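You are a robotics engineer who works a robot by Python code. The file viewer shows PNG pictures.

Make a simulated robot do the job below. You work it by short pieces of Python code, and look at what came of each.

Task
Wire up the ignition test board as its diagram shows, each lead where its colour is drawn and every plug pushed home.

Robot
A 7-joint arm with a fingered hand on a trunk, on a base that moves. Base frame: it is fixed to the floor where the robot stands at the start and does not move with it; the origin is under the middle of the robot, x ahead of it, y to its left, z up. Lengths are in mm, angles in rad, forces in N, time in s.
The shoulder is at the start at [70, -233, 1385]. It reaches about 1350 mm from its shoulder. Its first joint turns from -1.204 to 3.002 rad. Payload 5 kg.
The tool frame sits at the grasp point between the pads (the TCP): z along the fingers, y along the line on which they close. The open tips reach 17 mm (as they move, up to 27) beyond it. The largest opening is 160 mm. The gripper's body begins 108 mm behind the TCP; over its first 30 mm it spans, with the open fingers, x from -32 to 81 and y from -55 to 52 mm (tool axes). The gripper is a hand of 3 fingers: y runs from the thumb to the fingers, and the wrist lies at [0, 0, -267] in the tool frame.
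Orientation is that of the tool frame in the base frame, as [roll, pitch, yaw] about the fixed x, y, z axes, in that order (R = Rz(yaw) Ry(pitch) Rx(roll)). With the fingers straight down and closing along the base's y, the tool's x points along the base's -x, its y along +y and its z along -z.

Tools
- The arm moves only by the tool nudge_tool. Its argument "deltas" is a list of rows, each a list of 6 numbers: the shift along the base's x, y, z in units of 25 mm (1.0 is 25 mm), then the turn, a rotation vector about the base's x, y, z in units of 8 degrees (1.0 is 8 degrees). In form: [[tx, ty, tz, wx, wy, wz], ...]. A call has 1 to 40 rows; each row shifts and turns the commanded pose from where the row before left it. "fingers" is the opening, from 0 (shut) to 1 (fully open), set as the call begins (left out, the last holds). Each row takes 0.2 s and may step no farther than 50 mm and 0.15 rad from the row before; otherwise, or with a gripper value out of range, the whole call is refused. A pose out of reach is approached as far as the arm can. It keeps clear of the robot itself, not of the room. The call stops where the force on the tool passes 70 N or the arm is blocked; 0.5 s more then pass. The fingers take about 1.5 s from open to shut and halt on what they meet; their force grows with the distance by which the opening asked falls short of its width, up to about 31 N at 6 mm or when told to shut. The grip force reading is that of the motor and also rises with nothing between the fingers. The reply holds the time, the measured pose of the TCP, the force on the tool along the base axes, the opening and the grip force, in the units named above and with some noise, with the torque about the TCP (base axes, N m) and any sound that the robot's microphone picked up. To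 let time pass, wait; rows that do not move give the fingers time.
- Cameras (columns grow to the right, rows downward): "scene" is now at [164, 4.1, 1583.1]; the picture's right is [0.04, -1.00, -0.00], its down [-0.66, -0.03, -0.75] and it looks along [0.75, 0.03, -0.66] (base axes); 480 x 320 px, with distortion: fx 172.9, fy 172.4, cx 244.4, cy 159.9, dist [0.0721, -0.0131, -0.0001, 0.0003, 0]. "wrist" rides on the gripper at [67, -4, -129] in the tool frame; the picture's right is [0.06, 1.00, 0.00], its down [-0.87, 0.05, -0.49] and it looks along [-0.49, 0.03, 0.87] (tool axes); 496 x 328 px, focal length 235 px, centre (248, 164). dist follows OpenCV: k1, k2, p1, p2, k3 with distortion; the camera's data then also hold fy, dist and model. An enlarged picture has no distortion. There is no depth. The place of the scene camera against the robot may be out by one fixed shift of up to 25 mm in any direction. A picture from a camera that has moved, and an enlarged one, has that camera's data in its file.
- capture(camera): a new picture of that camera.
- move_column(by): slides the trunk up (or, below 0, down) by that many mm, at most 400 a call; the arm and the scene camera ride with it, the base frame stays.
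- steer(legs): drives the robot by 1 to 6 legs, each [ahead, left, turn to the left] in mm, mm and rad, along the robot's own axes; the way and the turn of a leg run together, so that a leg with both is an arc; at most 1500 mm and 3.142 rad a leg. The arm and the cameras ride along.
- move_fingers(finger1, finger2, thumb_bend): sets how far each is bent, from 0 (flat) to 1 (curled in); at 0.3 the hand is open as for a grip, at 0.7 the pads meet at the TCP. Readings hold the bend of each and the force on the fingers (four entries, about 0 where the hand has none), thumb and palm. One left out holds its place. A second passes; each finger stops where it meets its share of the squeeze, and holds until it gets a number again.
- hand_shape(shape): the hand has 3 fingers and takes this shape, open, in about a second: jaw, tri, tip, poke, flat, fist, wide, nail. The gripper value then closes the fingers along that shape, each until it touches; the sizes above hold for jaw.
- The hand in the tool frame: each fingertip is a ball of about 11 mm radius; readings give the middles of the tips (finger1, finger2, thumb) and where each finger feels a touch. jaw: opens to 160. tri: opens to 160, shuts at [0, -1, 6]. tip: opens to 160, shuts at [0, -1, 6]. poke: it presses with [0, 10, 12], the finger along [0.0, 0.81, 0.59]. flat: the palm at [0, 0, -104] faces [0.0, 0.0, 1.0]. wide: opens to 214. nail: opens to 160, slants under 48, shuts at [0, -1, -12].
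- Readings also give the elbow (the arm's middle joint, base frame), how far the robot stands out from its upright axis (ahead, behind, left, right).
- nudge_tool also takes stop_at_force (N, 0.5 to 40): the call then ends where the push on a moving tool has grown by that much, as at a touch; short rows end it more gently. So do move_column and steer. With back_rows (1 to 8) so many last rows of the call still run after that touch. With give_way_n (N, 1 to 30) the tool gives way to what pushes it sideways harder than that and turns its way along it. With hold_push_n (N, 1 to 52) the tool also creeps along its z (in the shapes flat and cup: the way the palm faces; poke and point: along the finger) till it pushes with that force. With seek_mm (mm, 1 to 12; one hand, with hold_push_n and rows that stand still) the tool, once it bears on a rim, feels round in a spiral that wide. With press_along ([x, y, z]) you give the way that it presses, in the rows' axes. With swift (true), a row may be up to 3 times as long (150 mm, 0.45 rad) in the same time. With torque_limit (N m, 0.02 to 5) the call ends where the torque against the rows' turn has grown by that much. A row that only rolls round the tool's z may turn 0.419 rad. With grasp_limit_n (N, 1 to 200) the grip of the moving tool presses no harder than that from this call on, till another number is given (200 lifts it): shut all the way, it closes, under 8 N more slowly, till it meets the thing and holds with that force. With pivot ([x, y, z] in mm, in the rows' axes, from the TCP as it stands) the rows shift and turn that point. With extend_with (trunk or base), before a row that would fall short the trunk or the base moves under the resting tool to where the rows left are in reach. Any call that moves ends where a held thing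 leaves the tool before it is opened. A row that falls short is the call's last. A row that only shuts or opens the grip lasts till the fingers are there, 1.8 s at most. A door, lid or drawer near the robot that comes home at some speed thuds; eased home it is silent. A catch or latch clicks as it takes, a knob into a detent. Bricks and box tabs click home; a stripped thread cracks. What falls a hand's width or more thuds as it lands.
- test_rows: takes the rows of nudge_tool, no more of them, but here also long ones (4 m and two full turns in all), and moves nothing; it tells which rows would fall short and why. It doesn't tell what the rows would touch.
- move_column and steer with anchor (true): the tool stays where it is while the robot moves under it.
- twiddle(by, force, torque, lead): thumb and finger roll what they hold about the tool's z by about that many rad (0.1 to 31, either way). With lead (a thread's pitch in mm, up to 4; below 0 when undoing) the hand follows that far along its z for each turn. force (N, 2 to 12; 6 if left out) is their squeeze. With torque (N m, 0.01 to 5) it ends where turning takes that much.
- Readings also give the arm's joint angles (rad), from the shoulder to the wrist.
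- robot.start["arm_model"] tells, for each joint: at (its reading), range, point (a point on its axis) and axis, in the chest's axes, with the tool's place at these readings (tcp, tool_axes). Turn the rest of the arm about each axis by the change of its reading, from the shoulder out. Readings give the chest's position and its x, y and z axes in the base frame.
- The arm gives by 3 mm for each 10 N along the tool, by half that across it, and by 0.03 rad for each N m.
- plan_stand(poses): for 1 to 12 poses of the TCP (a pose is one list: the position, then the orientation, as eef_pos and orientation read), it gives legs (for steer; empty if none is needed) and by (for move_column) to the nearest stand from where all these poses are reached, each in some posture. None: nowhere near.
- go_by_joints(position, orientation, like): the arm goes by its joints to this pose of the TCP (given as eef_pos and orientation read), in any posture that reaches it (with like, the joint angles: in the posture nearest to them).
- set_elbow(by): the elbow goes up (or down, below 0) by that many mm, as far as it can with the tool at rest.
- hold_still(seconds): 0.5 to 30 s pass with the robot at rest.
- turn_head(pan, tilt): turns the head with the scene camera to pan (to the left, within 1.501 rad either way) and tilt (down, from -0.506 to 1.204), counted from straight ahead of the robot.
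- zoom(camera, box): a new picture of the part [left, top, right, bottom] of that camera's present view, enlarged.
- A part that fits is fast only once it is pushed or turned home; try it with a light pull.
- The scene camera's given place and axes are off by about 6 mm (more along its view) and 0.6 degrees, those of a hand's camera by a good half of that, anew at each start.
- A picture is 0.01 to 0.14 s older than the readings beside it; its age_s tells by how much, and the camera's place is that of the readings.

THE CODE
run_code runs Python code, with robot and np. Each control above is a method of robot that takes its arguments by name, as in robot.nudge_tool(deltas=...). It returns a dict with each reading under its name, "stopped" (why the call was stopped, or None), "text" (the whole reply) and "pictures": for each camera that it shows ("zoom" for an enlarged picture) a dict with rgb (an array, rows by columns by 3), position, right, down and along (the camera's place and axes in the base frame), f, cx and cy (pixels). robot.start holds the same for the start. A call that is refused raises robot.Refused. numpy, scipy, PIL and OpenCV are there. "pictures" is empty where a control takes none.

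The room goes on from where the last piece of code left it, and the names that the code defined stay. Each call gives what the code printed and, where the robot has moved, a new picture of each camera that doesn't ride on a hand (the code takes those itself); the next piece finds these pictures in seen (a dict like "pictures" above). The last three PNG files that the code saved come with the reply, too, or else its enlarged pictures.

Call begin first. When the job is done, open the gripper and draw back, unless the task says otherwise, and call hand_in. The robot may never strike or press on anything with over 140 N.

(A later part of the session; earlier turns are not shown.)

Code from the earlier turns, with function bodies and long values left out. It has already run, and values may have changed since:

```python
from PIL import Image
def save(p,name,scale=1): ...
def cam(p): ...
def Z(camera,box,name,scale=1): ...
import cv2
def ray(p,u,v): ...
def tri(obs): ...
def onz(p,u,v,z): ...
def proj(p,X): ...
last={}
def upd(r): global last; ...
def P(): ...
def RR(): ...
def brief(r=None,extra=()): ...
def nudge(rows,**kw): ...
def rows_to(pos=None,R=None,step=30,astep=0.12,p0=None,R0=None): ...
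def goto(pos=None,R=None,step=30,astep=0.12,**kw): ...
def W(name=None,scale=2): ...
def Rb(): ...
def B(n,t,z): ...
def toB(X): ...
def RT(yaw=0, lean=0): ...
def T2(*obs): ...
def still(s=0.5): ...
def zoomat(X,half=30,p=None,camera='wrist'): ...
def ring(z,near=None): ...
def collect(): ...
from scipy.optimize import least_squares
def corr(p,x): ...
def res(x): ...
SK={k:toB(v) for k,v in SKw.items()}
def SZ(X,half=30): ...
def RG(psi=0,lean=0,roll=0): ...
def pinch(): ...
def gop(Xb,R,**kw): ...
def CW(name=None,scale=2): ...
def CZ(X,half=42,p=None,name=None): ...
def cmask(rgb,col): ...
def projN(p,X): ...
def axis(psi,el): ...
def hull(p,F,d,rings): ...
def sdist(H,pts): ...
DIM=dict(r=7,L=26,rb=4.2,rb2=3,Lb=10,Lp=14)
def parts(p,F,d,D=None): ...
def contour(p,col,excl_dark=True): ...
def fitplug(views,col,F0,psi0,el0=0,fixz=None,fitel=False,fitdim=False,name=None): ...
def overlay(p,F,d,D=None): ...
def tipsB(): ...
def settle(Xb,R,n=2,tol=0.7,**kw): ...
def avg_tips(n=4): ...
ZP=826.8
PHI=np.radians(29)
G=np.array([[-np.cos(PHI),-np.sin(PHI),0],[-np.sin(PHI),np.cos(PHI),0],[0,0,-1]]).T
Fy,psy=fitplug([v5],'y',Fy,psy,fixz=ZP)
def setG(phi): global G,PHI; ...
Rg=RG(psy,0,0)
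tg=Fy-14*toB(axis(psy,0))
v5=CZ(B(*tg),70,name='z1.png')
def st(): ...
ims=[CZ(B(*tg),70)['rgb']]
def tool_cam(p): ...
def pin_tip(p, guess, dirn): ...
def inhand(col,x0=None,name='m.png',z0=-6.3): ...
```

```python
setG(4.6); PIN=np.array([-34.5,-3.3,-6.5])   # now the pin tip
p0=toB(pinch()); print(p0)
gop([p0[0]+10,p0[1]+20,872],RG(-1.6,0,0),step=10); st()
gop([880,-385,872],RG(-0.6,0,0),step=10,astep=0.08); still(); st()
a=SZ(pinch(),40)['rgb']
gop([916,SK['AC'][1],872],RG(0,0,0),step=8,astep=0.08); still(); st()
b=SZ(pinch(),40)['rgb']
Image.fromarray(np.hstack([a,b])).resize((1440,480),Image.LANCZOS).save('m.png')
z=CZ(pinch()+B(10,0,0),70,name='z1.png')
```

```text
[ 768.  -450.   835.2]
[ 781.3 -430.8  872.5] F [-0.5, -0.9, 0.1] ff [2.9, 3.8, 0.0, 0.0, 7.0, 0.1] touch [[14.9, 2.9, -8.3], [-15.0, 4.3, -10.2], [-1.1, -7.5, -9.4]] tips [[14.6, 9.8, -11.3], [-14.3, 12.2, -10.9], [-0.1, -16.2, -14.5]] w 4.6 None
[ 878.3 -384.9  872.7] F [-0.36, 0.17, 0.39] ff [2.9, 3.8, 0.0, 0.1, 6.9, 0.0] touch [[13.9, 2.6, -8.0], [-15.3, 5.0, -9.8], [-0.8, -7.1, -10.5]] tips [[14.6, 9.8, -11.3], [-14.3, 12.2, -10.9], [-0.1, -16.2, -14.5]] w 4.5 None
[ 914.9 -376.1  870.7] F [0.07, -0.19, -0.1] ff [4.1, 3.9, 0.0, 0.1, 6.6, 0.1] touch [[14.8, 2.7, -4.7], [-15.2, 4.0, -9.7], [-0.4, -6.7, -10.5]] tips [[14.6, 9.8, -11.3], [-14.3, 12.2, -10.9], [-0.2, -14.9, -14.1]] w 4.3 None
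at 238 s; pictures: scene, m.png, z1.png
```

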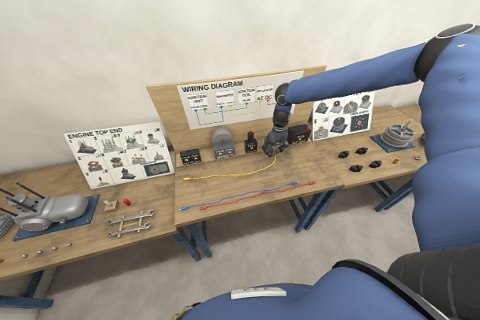

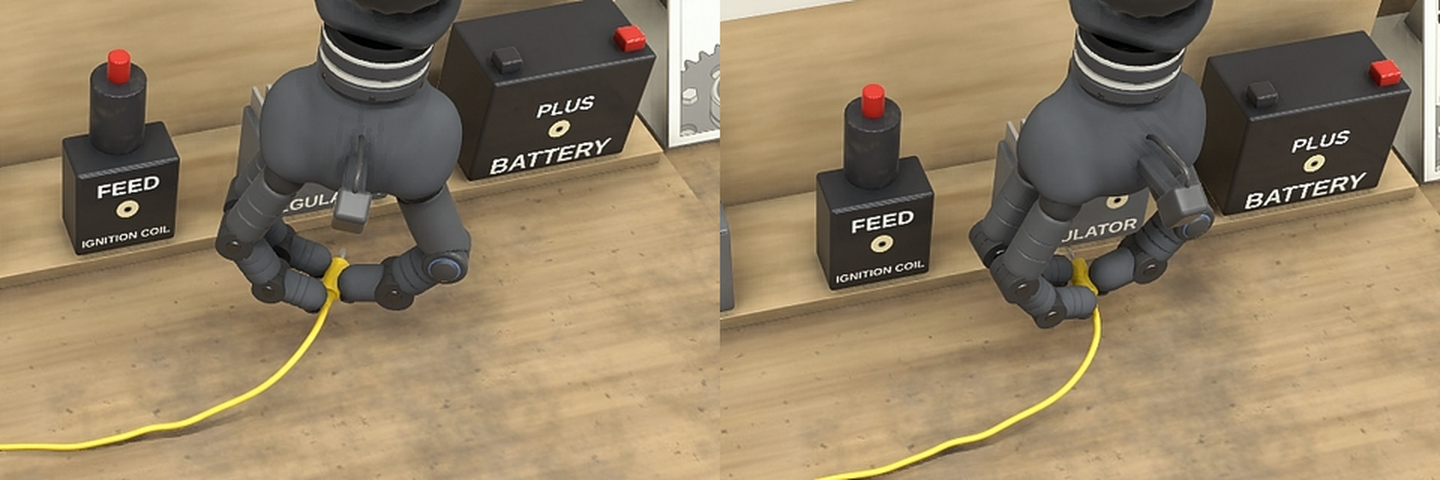

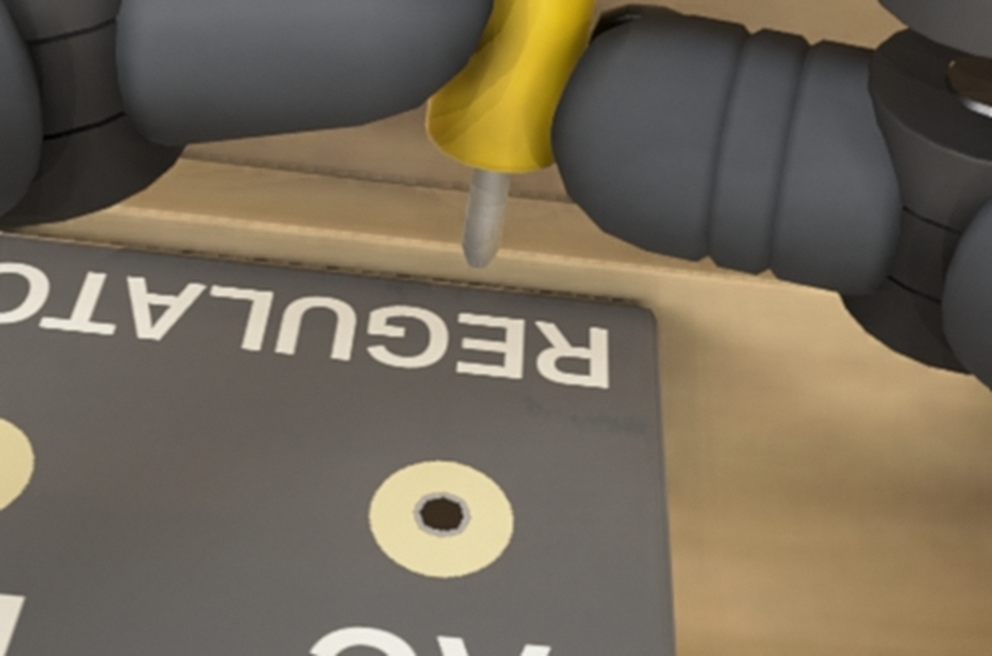

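```python
NF=951.4
def onn(p,u,v,n=None):
    o,d=ray(p,u,v); o=toB(o); d=toB(d); return o+d*((NF if n is None else n)-o[0])/d[0]
e=ring(z,proj(z,B(*SK['AC']))); print(e, onn(z,e[1],e[2]),SK['AC'])
q=tool_cam(z)
for zz in (-9,-6.5,-4): print(onz(q,478/2,259/2,zz), onz(q,490/2,172/2,zz))
PIN=onz(q,478/2,259/2,-6.5)
sk=onn(z,e[1],e[2])
settle([942,sk[1],sk[2]],RG(0,0,0),n=3,step=6); st()
z=CZ(pinch()+B(5,0,0),50,name='z1.png')
e=ring(z,proj(z,B(*sk))); print(e and onn(z,e[1],e[2]), proj(z,pinch())*2)
```

```text
(np.float64(4.712410314743972), 221.66415405273438, 260.6083984375, 57.284061431884766, 71.87545776367188) [ 951.4 -378.5  871.8] [ 951.2 -377.6  872. ]
[-33.8  -6.1  -9. ] [-23.6  -5.3  -9. ]
[-35.9  -6.1  -6.5] [-25.5  -5.4  -6.5]
[-38.   -6.2  -4. ] [-27.5  -5.4  -4. ]
[ 943.1 -379.   871.5] F [-0.06, -0.13, 0.04] ff [4.2, 3.9, 0.0, 0.0, 6.6, 0.1] touch [[15.5, 3.1, -5.0], [-15.1, 3.0, -9.8], [-0.7, -7.2, -9.5]] tips [[14.6, 9.8, -11.3], [-14.3, 12.2, -10.9], [-0.2, -14.9, -14.1]] w 4.3 None
None [504.1 271.6]
at 242 s; pictures: scene, z1.png
```

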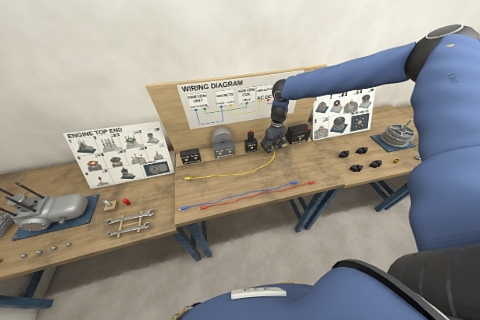

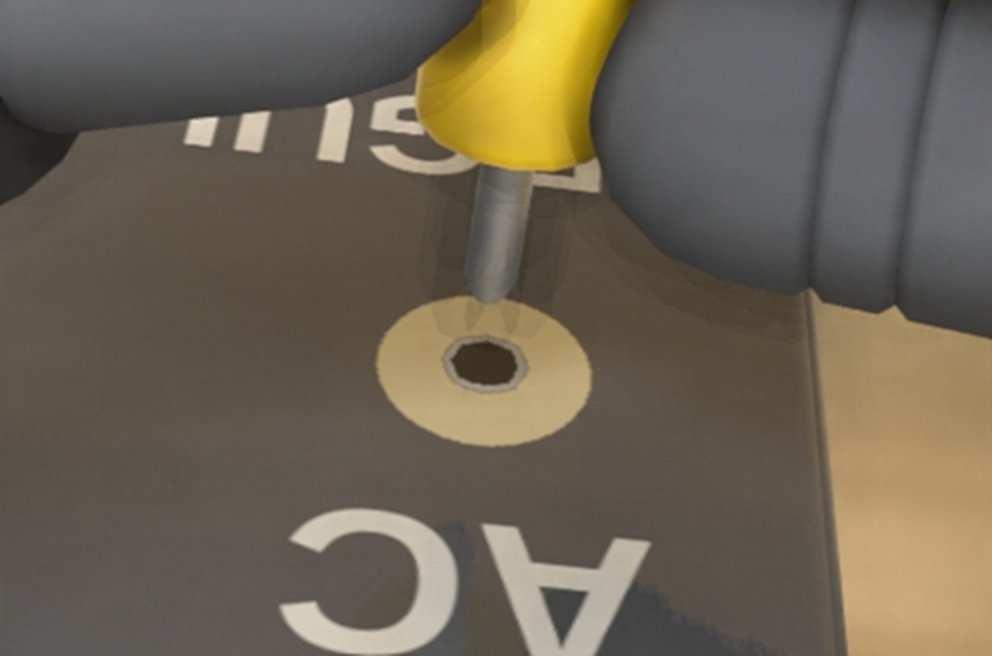

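```python
print(onn(z,485/2,363/2),[onn(z,490/2,293/2,n) for n in (942,944,946)], tool_cam(z)['position'])
def mv(dn=0,dt=0,dz=0,n=1,**kw):
    d=B(dn,dt,dz)/25/n
    return nudge([[*d,0,0,0]]*n,**kw)
def FB(): return toB(last.get('mean force') or last['ft_force'])
def stb(): print('pin',toB(pinch()),'F',FB(),'ff',last['finger forces'],'w',last['width'],last['stopped'],[l for l in last['text'].split('\n') if 'sound' in l or 'click' in l or 'heard' in l])
ims=[]
for i in range(3):
    mv(3,n=3,stop_at_force=2); stb(); s_=last['stopped']; still(); stb()
    z=CZ(B(*sk)-B(4,0,0),50); ims.append(z['rgb']); print(tool_cam(z)['position'])
    if s_: break
Image.fromarray(np.hstack(ims)).save('m.png'); save(z,'z1.png',2)
```

```text
[ 951.4 -379.3  871.5] [array([ 942. , -379.8,  875.2]), array([ 944. , -379.8,  872.8]), array([ 946. , -379.7,  870.5])] [  67.2   -4.3 -130.8]
pin [ 945.7 -378.   871.7] F [-0.4  0.9  0.2] ff [4.3, 3.8, 0.0, 0.0, 6.7, 0.1] w 4.3 None []
pin [ 945.6 -378.   871.9] F [-0.1  0.2 -0. ] ff [4.3, 3.8, 0.0, 0.0, 6.8, 0.0] w 4.3 None []
[  66.    -3.5 -130.9]
pin [ 948.3 -380.3  873.7] F [ 0.2  0.4 -0.1] ff [4.2, 3.7, 0.0, 0.1, 6.6, 0.0] w 4.3 None []
pin [ 948.  -380.3  873.7] F [-0.3  0.3 -0.2] ff [4.2, 3.7, 0.0, 0.0, 6.8, 0.0] w 4.3 None []
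[  67.3   -3.3 -128.8]
pin [ 952.4 -380.2  873.6] F [ 0.2  0.8 -0.1] ff [4.2, 3.8, 0.0, 0.0, 6.7, 0.0] w 4.3 None []
pin [ 952.1 -380.3  873.5] F [-0.1  0.1  0.3] ff [4.2, 3.9, 0.0, 0.0, 6.7, 0.1] w 4.3 None []
[  68.2   -3.4 -128.8]
at 246 s; pictures: scene, m.png, z1.png
```

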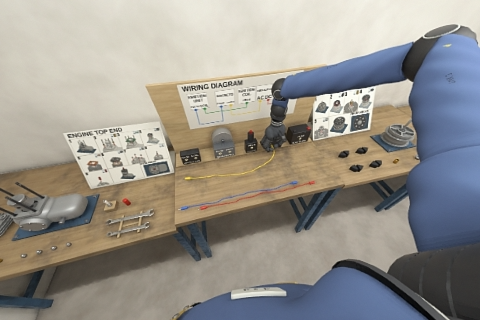

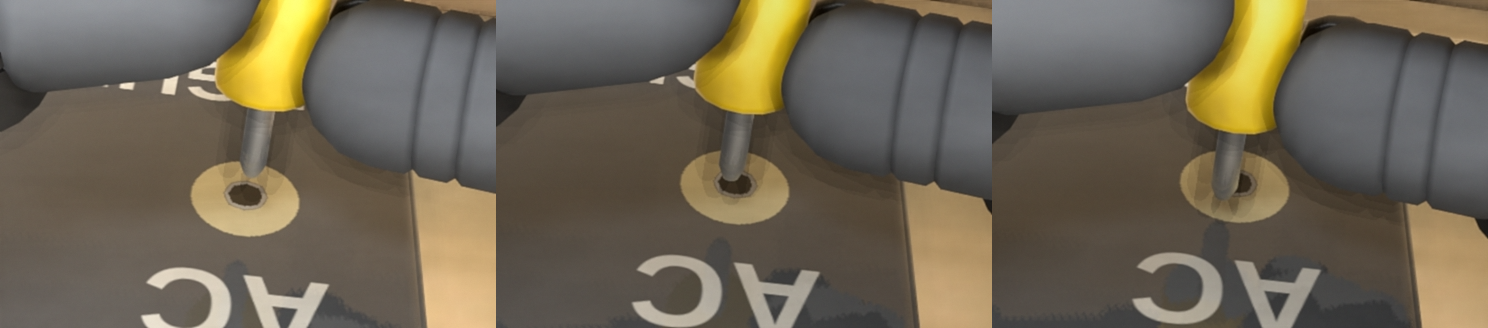

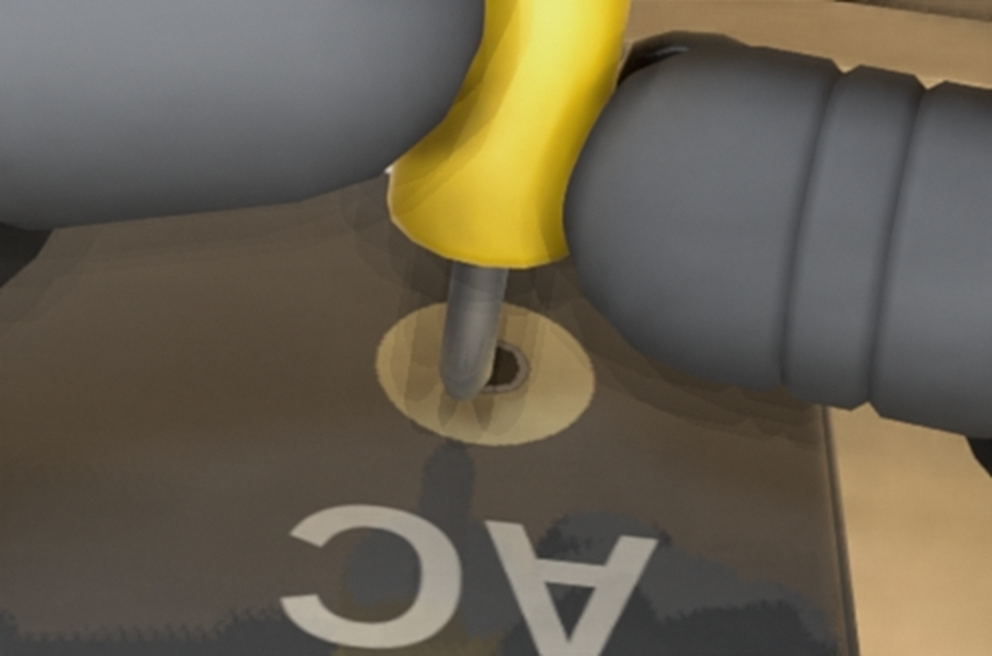

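```python
mv(8,n=8,stop_at_force=2); stb(); still(); stb()
z=CZ(B(*sk)-B(4,0,0),50,name='z1.png'); print(tool_cam(z)['position'])
print(last['touch'])
```

```text
pin [ 955.  -379.5  873.5] F [-1.   0.7  0.2] ff [3.9, 3.7, 0.0, 0.0, 6.8, 0.1] w 4.2 stopped in row 5: the force on the tool changed by as much as was asked; the commanded pose now lies on the row's line, as far along as the tool got []
pin [ 955.  -379.5  873.5] F [-1.7  0.2 -0.4] ff [3.9, 3.7, 0.0, 0.0, 7.0, 0.0] w 4.2 None []
[  68.5   -3.8 -129.8]
[[14.7, 4.1, -4.9], [-14.8, 4.4, -10.5], [-0.9, -6.9, -7.9]]
at 248 s; pictures: scene, z1.png
```

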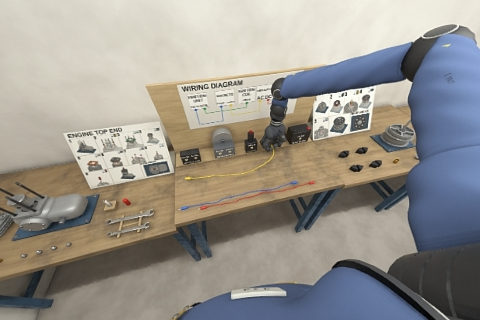

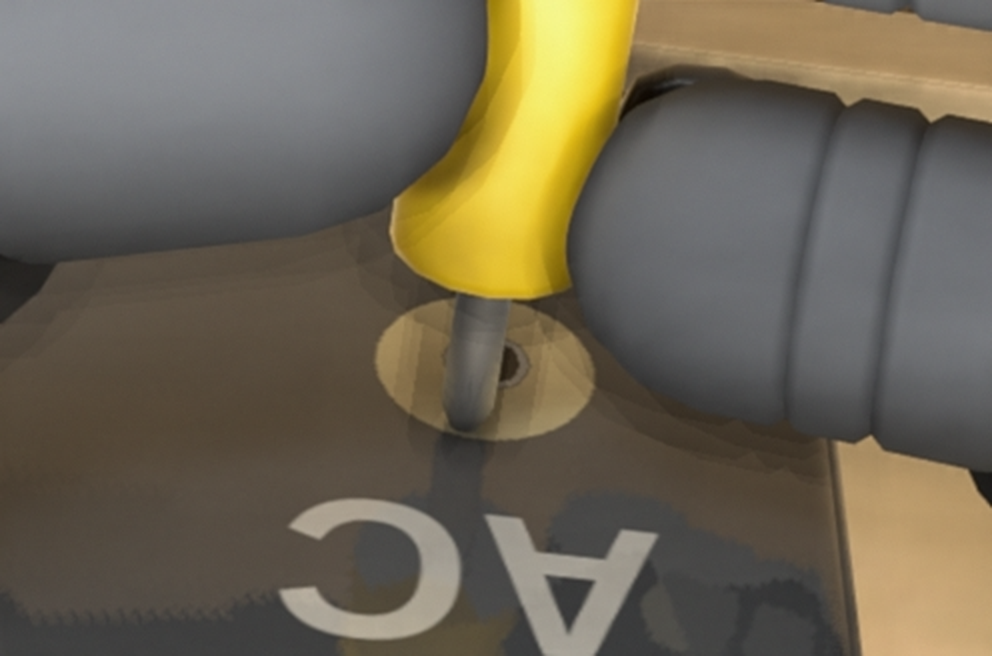

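```python
hole=onn(z,485/2,362/2); tp=onn(z,467/2,421/2); print(hole,tp)
PIN=RR().inv().apply(B(*tp)-P()); print(PIN)
d=hole-tp
mv(-2); mv(0,d[1],d[2],n=3); still(); stb()
z=CZ(B(*sk)-B(4,0,0),50,name='z1.png')
mv(6,n=6,stop_at_force=2.5); still(); stb()
z=CZ(B(*sk)-B(4,0,0),50,name='z2.png')
```

```text
[ 951.4 -378.8  870.6] [ 951.4 -379.7  876.8]
[-32.4  -6.   -9.9]
pin [ 949.8 -377.7  870.4] F [0.1 0.1 0.1] ff [3.7, 3.8, 0.0, 0.1, 6.7, 0.0] w 4.2 None []
pin [ 954.4 -377.7  871.2] F [-1.4 -0.2 -0.3] ff [4.2, 4.0, 0.1, 0.0, 8.3, 0.1] w 3.6 None []
at 252 s; pictures: scene, z1.png, z2.png
```

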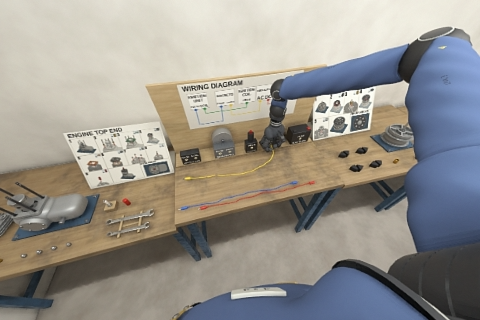

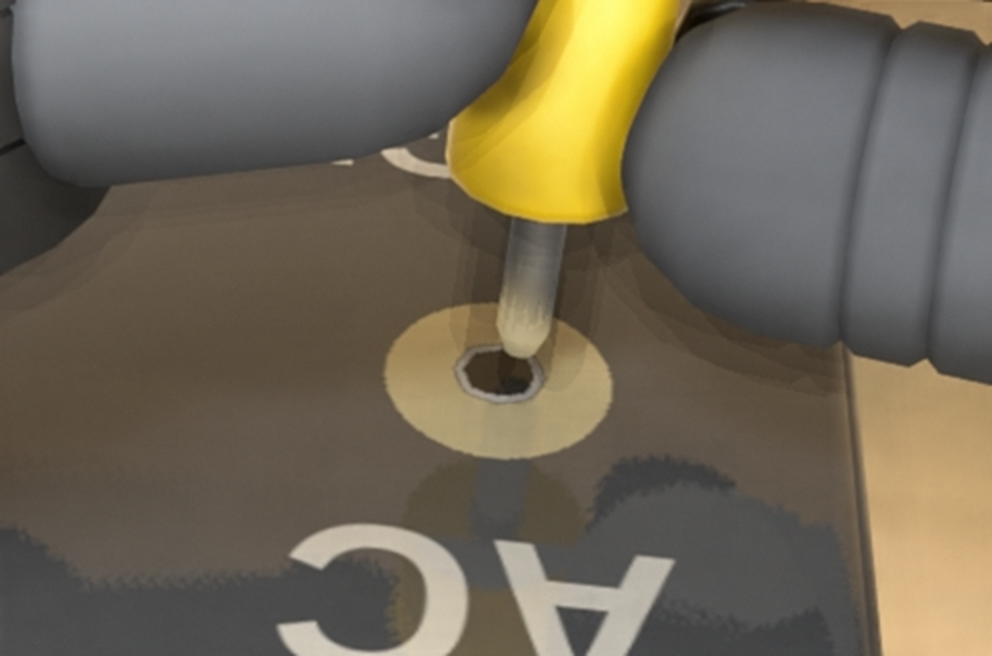

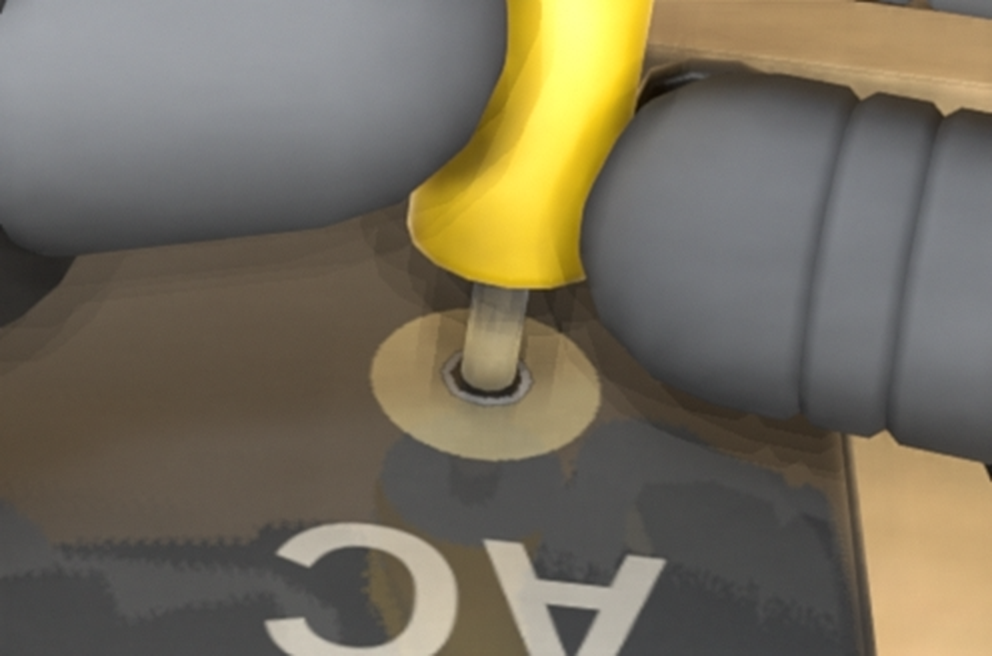

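```python
ims=[]
mv(2,0,2,n=2); still(); stb(); print(last['touch']); ims.append(CZ(B(*sk)-B(8,0,0),70)['rgb'])
mv(3,0,1,n=3,stop_at_force=6); still(); stb(); print(last['touch']); ims.append(CZ(B(*sk)-B(8,0,0),70)['rgb'])
if -FB()[0]<5:
    mv(3,0,0,n=3,stop_at_force=5); stb(); still(); stb(); print(last['touch']); ims.append(CZ(B(*sk)-B(8,0,0),70)['rgb'])
Image.fromarray(np.hstack(ims)).save('m.png')
```

```text
pin [ 954.7 -379.5  872.3] F [-2.5  0.  -0.6] ff [4.3, 3.9, 0.0, 0.1, 8.2, 0.0] w 2.9 None []
[[14.0, 1.1, -4.5], [-14.9, 3.5, -7.7], [-2.3, -6.9, -6.7]]
pin [ 956.3 -378.1  872.8] F [-5.6 -0.8 -0.7] ff [4.6, 3.8, 0.0, 0.1, 9.3, 0.0] w 3.2 None []
[[13.0, 2.3, -4.4], [-15.1, 2.5, -7.8], [-2.5, -7.0, -6.0]]
at 255 s; pictures: scene, m.png
```

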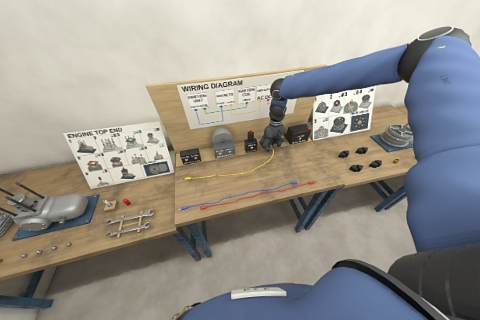

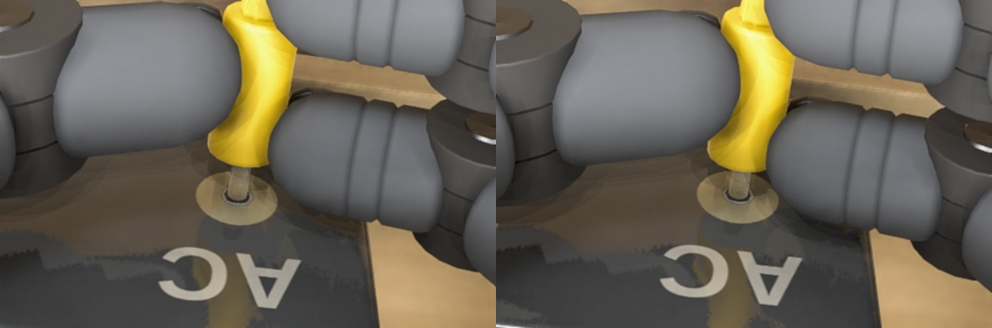

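```python
ims=[]
for i in range(3):
    mv(2,0,0.3,n=2); still(); stb(); print(last['touch'],toB(last['wrist_torque'])*1000); ims.append(CZ(B(*sk)-B(8,0,0),70)['rgb'])
    if -FB()[0]>11: break
Image.fromarray(np.hstack(ims)).save('m.png')
```

```text
pin [ 958.5 -378.7  873.5] F [-6.   0.3  0.8] ff [5.6, 4.1, 0.0, 0.0, 8.8, 0.0] w 3.1 None []
[[11.6, 2.1, -3.9], [-15.7, 3.6, -8.0], [-2.4, -7.2, -5.4]] [ -3.9 -19.6 -50. ]
pin [ 959.  -379.7  873.8] F [-8.4 -0.5  0.8] ff [6.1, 4.4, 0.1, 0.0, 9.7, 0.1] w 3.1 None []
[[11.4, 2.6, -3.8], [-15.8, 3.5, -9.0], [-3.6, -6.4, -6.1]] [ 31.3 -47.1 -10. ]
pin [ 961.1 -379.5  873.7] F [-11.7   0.5  -0.2] ff [7.5, 6.8, 0.0, 0.0, 9.3, 0.0] w 3.1 None []
[[10.7, 2.2, -4.4], [-18.3, 6.9, -10.2], [-3.1, -6.8, -6.0]] [-47.1 -31.3 -10. ]
at 258 s; pictures: scene, m.png
```

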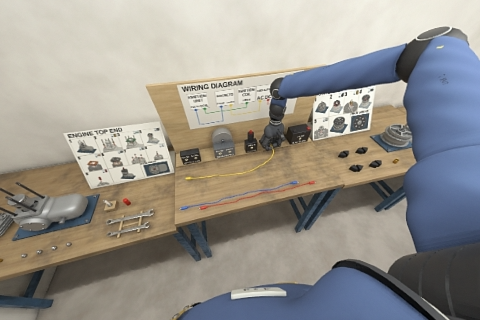

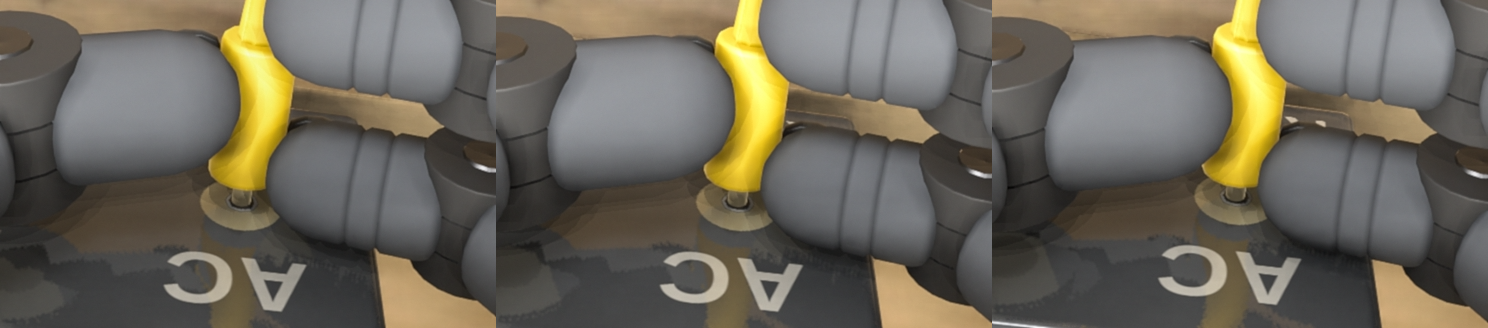

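```python
mv(-3.5,n=2); still(); stb()
nudge([[0]*6]*5,fingers=26/160); stb()
a=CZ(B(*sk)-B(12,0,0),70)['rgb']
mv(-8,0,0,n=1); mv(-15,0,45,n=5); still(); stb()
z=CZ(B(*sk)-B(18,0,0),55); 
Image.fromarray(np.hstack([a,z['rgb']])).resize((1488,492)).save('m.png')
upd(robot.move_fingers(finger1=0.57,finger2=0.62,thumb_bend=0.62)); still()
setG(27.5); PIN=np.array([-7.5,-0.3,5.4])
gop([905,sk[1],905],RG(0,0.45,0),step=10); still(); st()
z=CZ(B(*sk)-B(18,0,0),55,name='z1.png')
fitplug([z],'y',[NF-7,sk[1],sk[2]],0,fixz=sk[2],name='z2.png')
```

```text
pin [ 960.9 -379.3  873.8] F [-3.3 -0.5  0.3] ff [6.1, 5.7, 0.1, 0.1, 9.8, 0.0] w 3.1 None []
pin [ 961.2 -379.   874. ] F [-1.1 -0.2  0.1] ff [0.1, 0.6, 0.0, 0.0, 0.1, 0.0] w 26.1 None []
pin [ 938.5 -377.2  919.2] F [ 0.   0.2 -0.3] ff [0.0, 0.1, 0.0, 0.0, 0.1, 0.1] w 26.1 None []
[ 905.9 -379.7  905.6] F [-0.03, -0.19, 0.0] ff [0.0, 0.1, 0.0, 0.0, 0.0, 0.1] touch None tips [[14.8, 39.3, 5.9], [-14.9, 26.0, 5.4], [-0.5, -27.7, 5.5]] w 53.1 None
front [ 945.7 -377.8  871.8] psi 0.9 el 0.0 rms 0.11 [319]
at 268 s; pictures: scene, m.png, z1.png, z2.png
```

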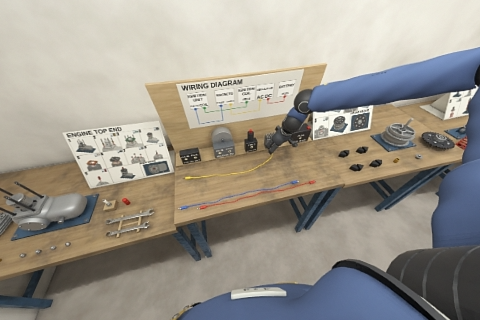

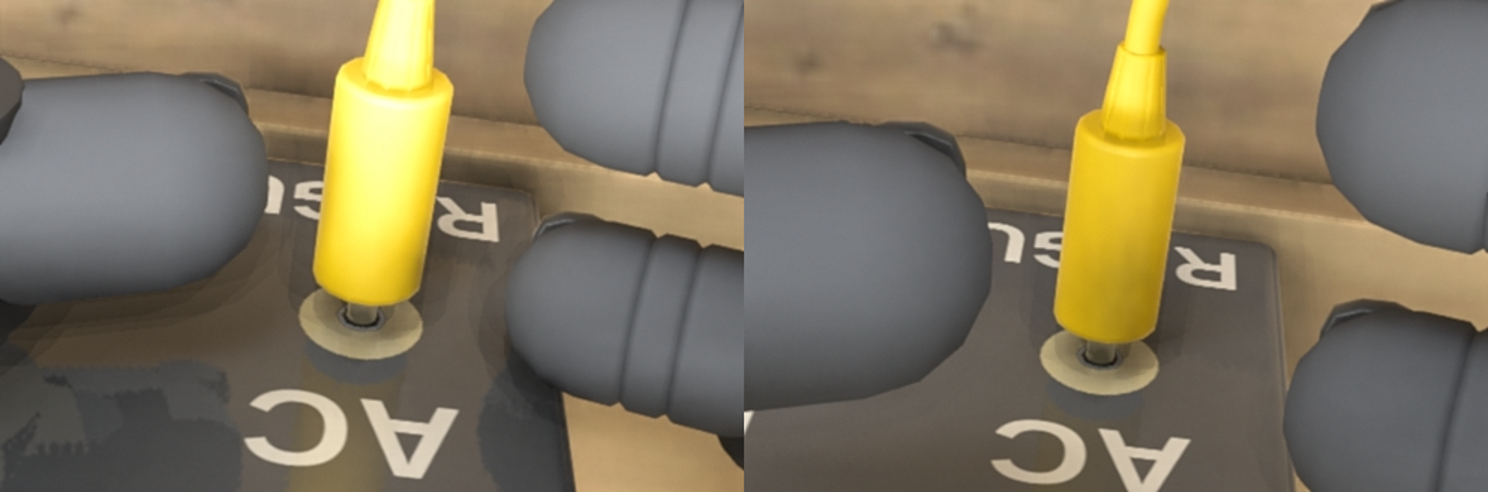

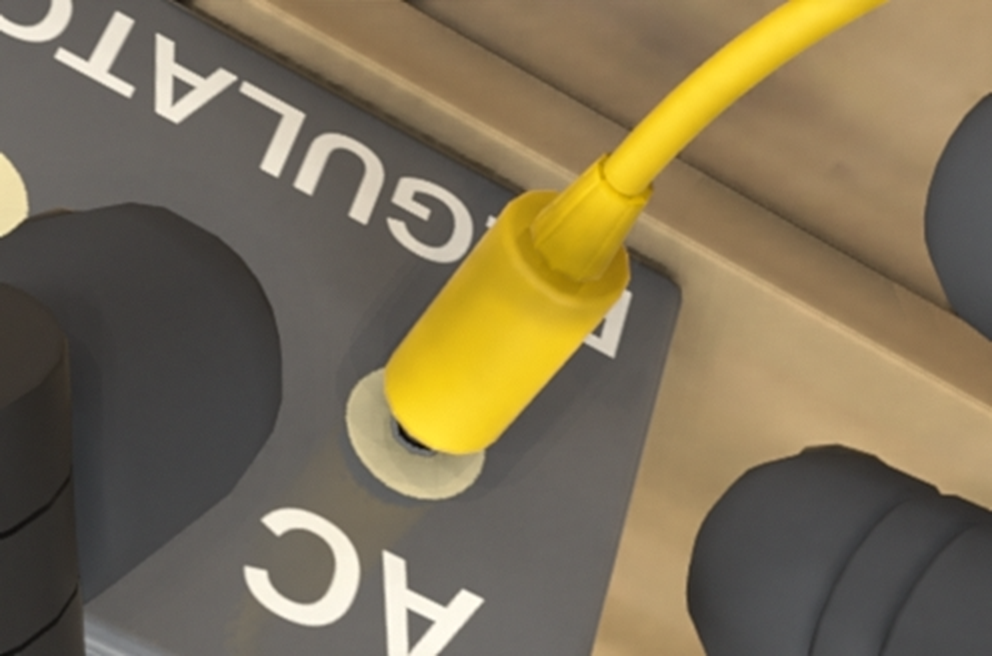

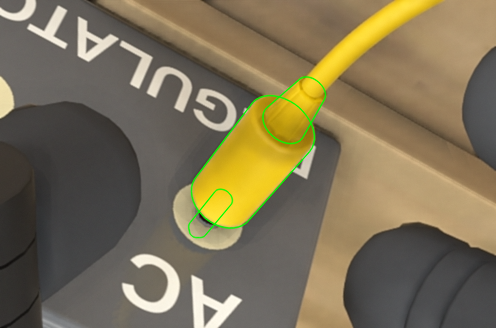

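```python
R2=RG(0,0.45,0)
settle([926,-378,871.5],R2,n=3,step=5); st()
ims=[CZ(B(*sk)-B(18,0,0),70)['rgb']]
upd(robot.move_fingers(finger2=0.74,thumb_bend=0.74)); still(); st(); print(FB())
ims.append(CZ(B(*sk)-B(18,0,0),70)['rgb'])
Image.fromarray(np.hstack(ims)).resize((1488,492)).save('m.png')
```

```text
[ 926.9 -378.   871.3] F [0.04, 0.18, 0.07] ff [0.0, 0.1, 0.0, 0.1, 0.0, 0.0] touch None tips [[14.8, 39.3, 5.9], [-14.8, 26.3, 5.8], [-0.5, -27.7, 5.5]] w 53.1 None
[ 927.2 -378.3  871.6] F [1.09, -0.66, 1.14] ff [0.0, 5.3, 0.0, 0.0, 6.2, 0.0] touch [None, [-9.6, 8.1, 6.6], [-4.4, -1.1, 6.1]] tips [[14.8, 39.3, 5.9], [-15.3, 15.1, 5.1], [-0.4, -10.2, 3.9]] w 36.2 None
[ 0.9 -0.9  1.1]
at 274 s; pictures: scene, m.png
```

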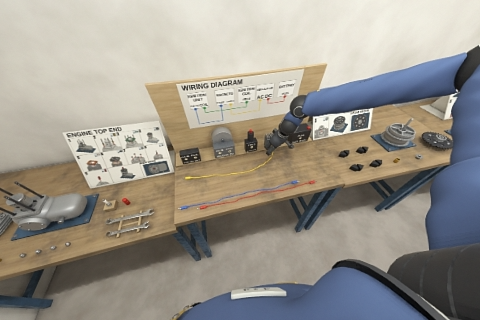

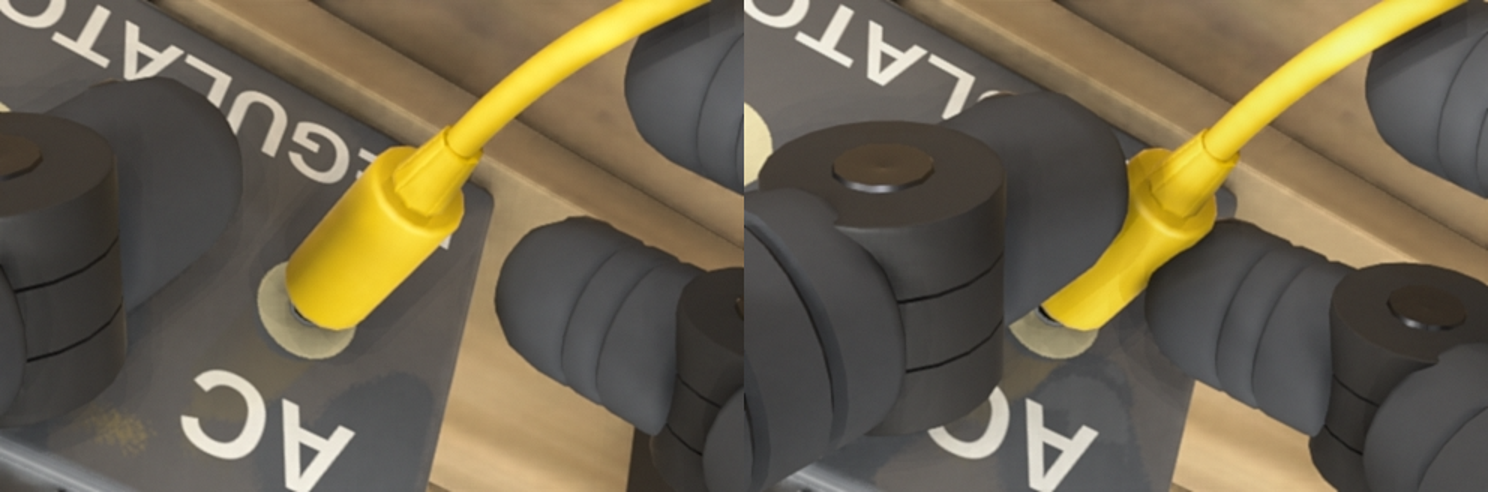

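```python
nudge([[0]*6]*4,grasp_limit_n=28); still(); st(); print(last['shape'])
if last['finger forces'][4]<9:
    upd(robot.move_fingers(finger2=0.8,thumb_bend=0.8)); still(); st()
ims=[CZ(B(*sk)-B(18,0,0),70)['rgb']]
if min(last['finger forces'][4],last['finger forces'][1])>9:
  for i in range(6):
    mv(2.5,n=2); tx=last['text']; still(); stb(); print(last.get('touch'),[l for l in tx.split('\n') if ':' not in l or 'sound' in l]); 
    if -FB()[0]>15: break
ims.append(CZ(B(*sk)-B(18,0,0),70)['rgb'])
Image.fromarray(np.hstack(ims)).resize((1488,492)).save('m.png')
```

```text
[ 927.2 -378.1  871.5] F [1.58, -0.26, 1.2] ff [0.0, 5.2, 0.0, 0.0, 6.2, 0.0] touch [None, [-10.6, 8.2, 7.2], [-3.6, -1.9, 5.6]] tips [[14.8, 39.3, 5.9], [-15.3, 15.1, 5.1], [-0.4, -10.2, 3.9]] w 36.2 None
fingers
[ 927.4 -379.   871.6] F [4.36, -0.74, 1.15] ff [0.1, 14.6, 0.0, 0.0, 15.9, 0.1] touch [None, [-11.4, 10.5, 5.9], [-2.7, 1.2, 4.6]] tips [[14.8, 39.3, 5.9], [-15.0, 15.9, 4.7], [0.1, -7.3, 0.8]] w 33.5 None
pin [ 928.3 -379.3  873.7] F [-1.1 -3.1  0.3] ff [0.0, 14.0, 0.1, 0.0, 16.8, 0.0] w 32.7 None []
[None, [-10.7, 9.5, 5.2], [-3.1, 1.5, 4.4]] []
pin [ 929.2 -379.2  872.9] F [-5.6 -4.5  1.5] ff [0.0, 13.9, 0.0, 0.1, 18.0, 0.0] w 32.1 None []
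[None, [-10.1, 11.5, 5.8], [-3.4, 1.7, 4.1]] []
pin [ 931.4 -380.4  873.5] F [-8.5 -4.   3.7] ff [0.0, 14.5, 0.0, 0.0, 18.7, 0.0] w 30.6 None []
[None, [-9.7, 12.2, 7.5], [-3.2, 2.7, 3.5]] []
pin [ 933.1 -380.5  873.3] F [-11.8  -4.5   3.6] ff [0.1, 14.3, 0.0, 0.1, 18.6, 0.0] w 29.8 None []
[None, [-10.1, 11.7, 6.7], [-3.1, 4.7, 4.2]] []
pin [ 934.4 -380.7  874.1] F [-14.8  -6.7   5. ] ff [0.1, 14.2, 0.1, 0.0, 21.4, 0.1] w 29.3 None []
[None, [-9.7, 11.7, 6.7], [-1.8, 4.8, 2.9]] []
pin [ 934.4 -380.3  874. ] F [-17.5  -8.8   6.3] ff [0.1, 14.2, 0.1, 0.0, 24.3, 0.0] w 29.0 None []
[None, [-9.7, 12.4, 5.5], [-3.5, 4.3, 4.2]] []
at 284 s; pictures: scene, m.png
```

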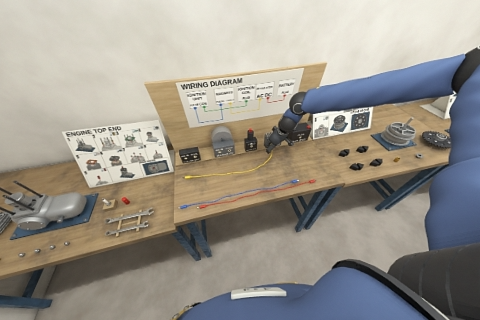

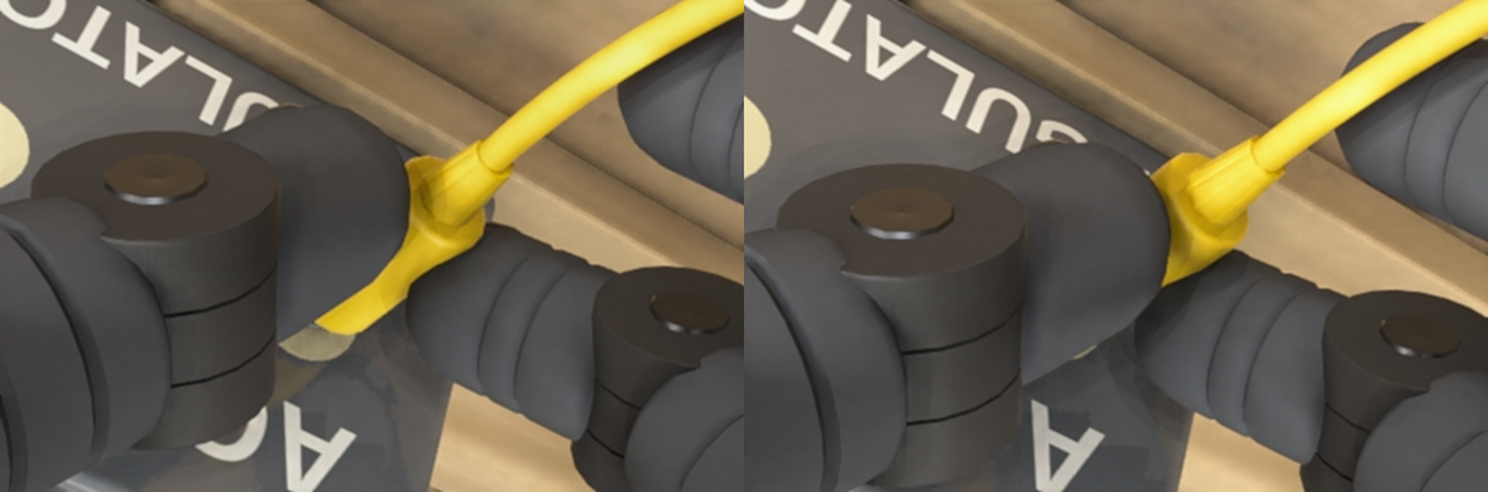

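```python
def snd(r): return {k:v for k,v in r.items() if 'sound' in k or 'hear' in k or 'mic' in k}
def admit(Fd,steps,kl=0.3,ka=0.3,maxa=2.0,pic=None):
    for i in range(steps):
        F=FB(); dn=float(np.clip((Fd+F[0])*ka,-maxa,maxa)); dt,dz=np.clip(F[1:]*kl,-2,2)
        d=B(dn,dt,dz)/25
        r=nudge([[*d,0,0,0]]+[[0]*6]*3)
        print(i,'pin',toB(pinch()),'F',FB(),'ff',last['finger forces'][1],last['finger forces'][4],last.get('touch'),snd(r),r['stopped'] or '')
        if last['finger forces'][4]<3: print('lost grip'); break
admit(11,6)
z=CZ(B(*sk)-B(18,0,0),70,name='z1.png'); save(SZ(pinch(),40),'z2.png',2)
```

```text
0 pin [ 935.8 -381.1  875.1] F [-12.5  -6.1   3.4] ff 13.4 19.8 [None, [-10.3, 12.3, 7.4], [-3.0, 3.8, 4.4]] {} 
1 pin [ 936.  -381.6  876.1] F [-8.5 -2.   2.2] ff 12.9 16.1 [None, [-10.1, 12.2, 7.9], [-4.0, 3.2, 7.8]] {} 
2 pin [ 936.8 -381.7  876.6] F [-7.3 -1.4  3.3] ff 12.9 13.4 [None, [-9.9, 11.8, 10.7], [-5.5, 1.9, 10.2]] {} 
3 pin [ 937.1 -382.   876.8] F [-6.4 -0.1  2.1] ff 13.6 12.5 [None, [-10.1, 12.3, 9.8], [-4.7, 2.1, 10.4]] {} 
4 pin [ 938.9 -383.3  878.4] F [-9.9 -1.4  2.8] ff 14.3 14.9 [None, [-9.5, 11.4, 11.4], [-6.2, 2.2, 10.2]] {} 
5 pin [ 939.3 -383.4  878.6] F [-10.4  -2.    2.5] ff 14.4 14.9 [None, [-9.7, 11.6, 12.4], [-6.2, 1.7, 9.9]] {}
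at 289 s; pictures: scene, z1.png, z2.png
```

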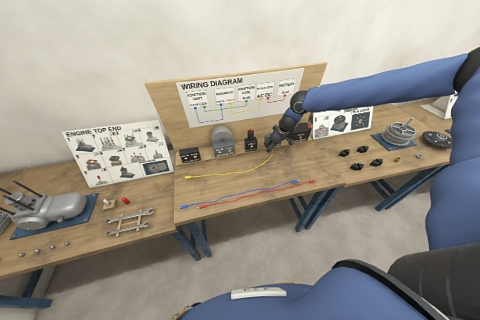

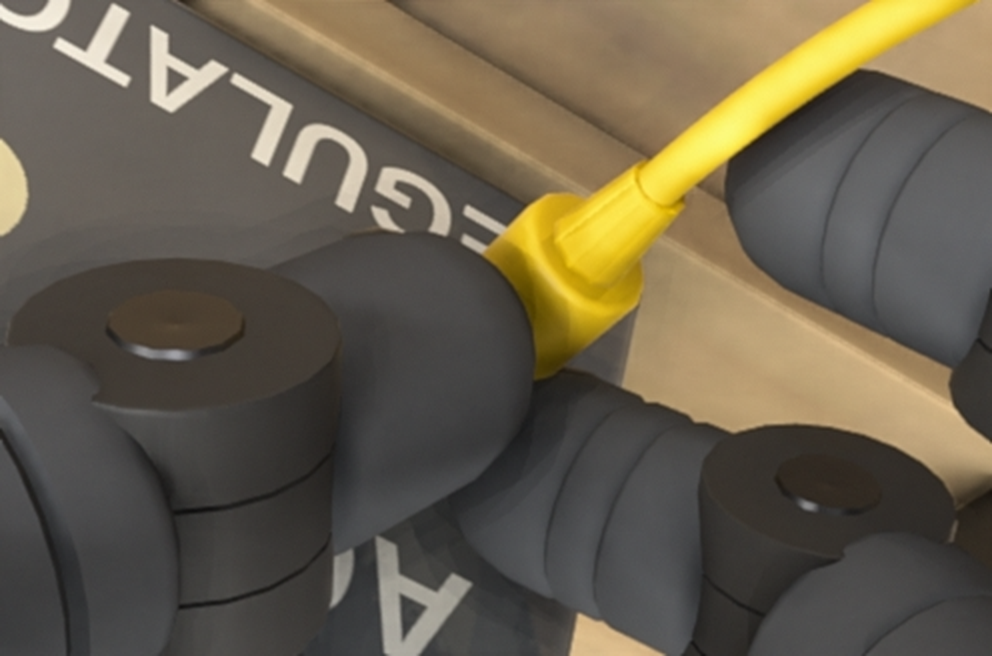

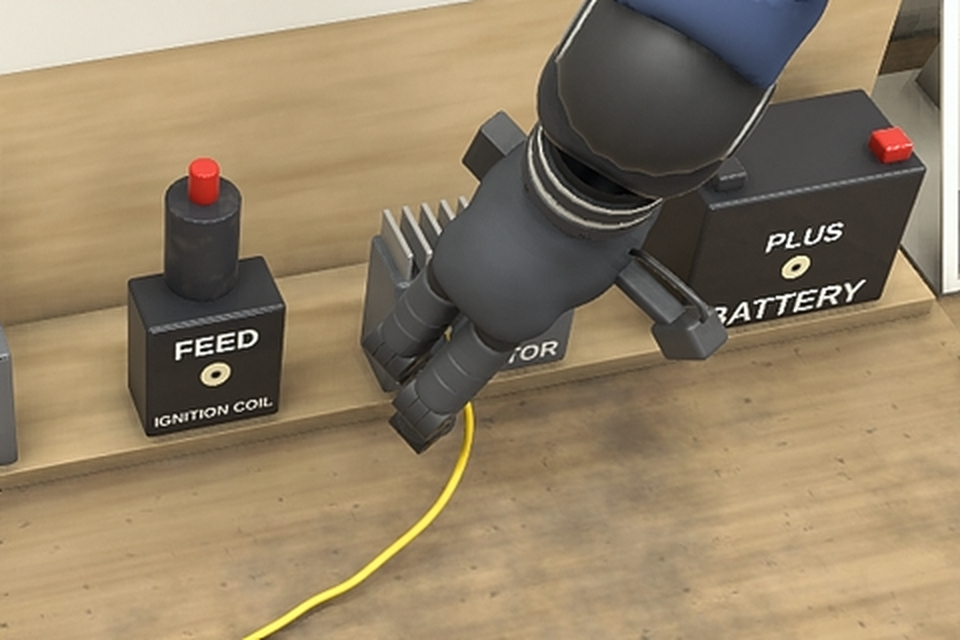

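```python
mv(-4,n=2); upd(robot.move_fingers(finger2=0.6,thumb_bend=0.6)); still(); stb()
gop([905,-378,910],R2,step=8)
gop([905,-378,925],RG(-0.5,-0.0,0),step=8); still()
z=CZ(B(*sk)-B(14,0,0),45,name='z1.png')
fitplug([z],'y',[NF-5,sk[1],sk[2]],0,fixz=sk[2],name='z2.png')
```

```text
pin [ 932.7 -381.   877.3] F [-21.    6.4   0.4] ff [0.1, 0.1, 0.0, 0.0, 19.5, 0.0] w 57.1 None []
front [ 944.5 -377.9  871.8] psi -0.3 el 0.0 rms 0.14 [476]
at 295 s; pictures: scene, z1.png, z2.png
```

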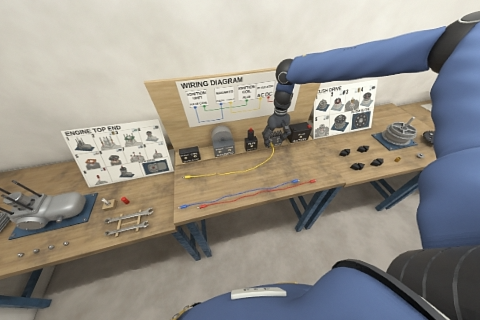

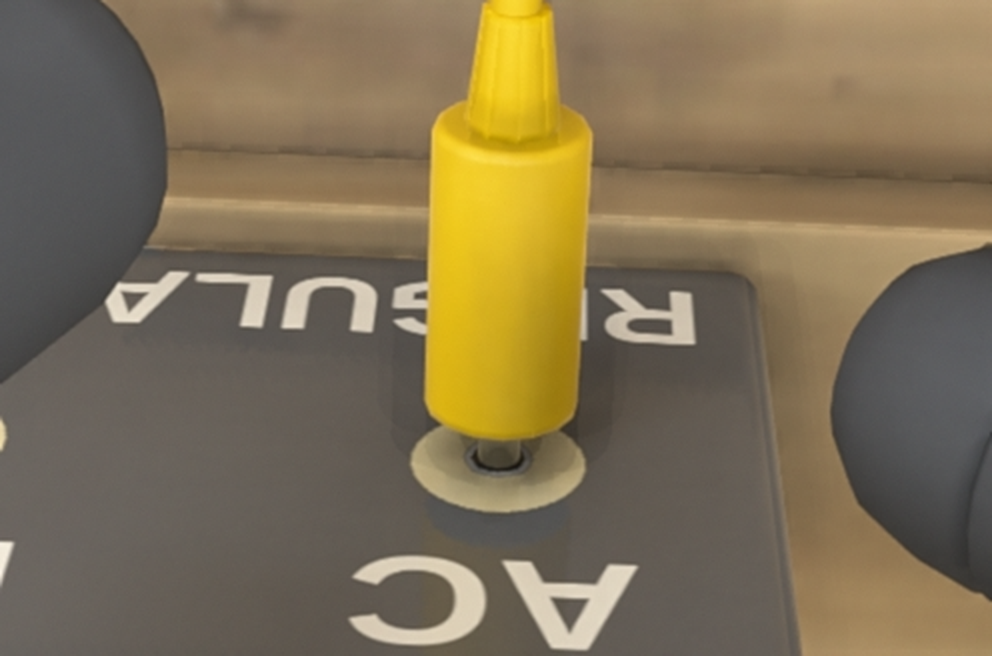

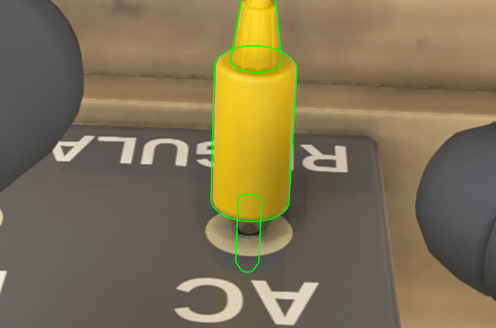

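```python
nudge([[0]*6],grasp_limit_n=14)
upd(robot.move_fingers(finger1=0.52,finger2=0.64,thumb_bend=0.64))
setG(34); PIN=np.array([-7.5,1.0,4.8])
R2=RG(0,0.25,0)
gop([908,-378,900],R2,step=8)
settle([911.5,-378,871.3],R2,n=3,step=5); st()
ims=[CZ(B(*sk)-B(25,0,0),70)['rgb']]
upd(robot.move_fingers(finger2=0.78,thumb_bend=0.78)); still(); st(); print(FB())
ims.append(CZ(B(*sk)-B(25,0,0),70)['rgb'])
Image.fromarray(np.hstack(ims)).resize((1488,492)).save('m.png')
```

```text
[ 912.2 -378.4  870.1] F [-0.04, -0.3, 0.07] ff [0.0, 0.0, 0.0, 0.1, 0.0, 0.0] touch None tips [[14.5, 46.4, 6.1], [-15.3, 23.1, 7.4], [-0.5, -23.1, 5.5]] w 57.1 None
[ 912.4 -378.3  870.2] F [0.88, 0.98, 0.23] ff [0.0, 5.9, 0.0, 0.0, 5.0, 0.0] touch [None, [-12.8, 5.6, 6.8], [-4.8, 2.3, 4.8]] tips [[14.5, 46.4, 6.1], [-14.9, 12.0, 3.4], [0.4, -4.9, -0.6]] w 39.0 None
[1.1 0.8 0.2]
at 306 s; pictures: scene, m.png
```

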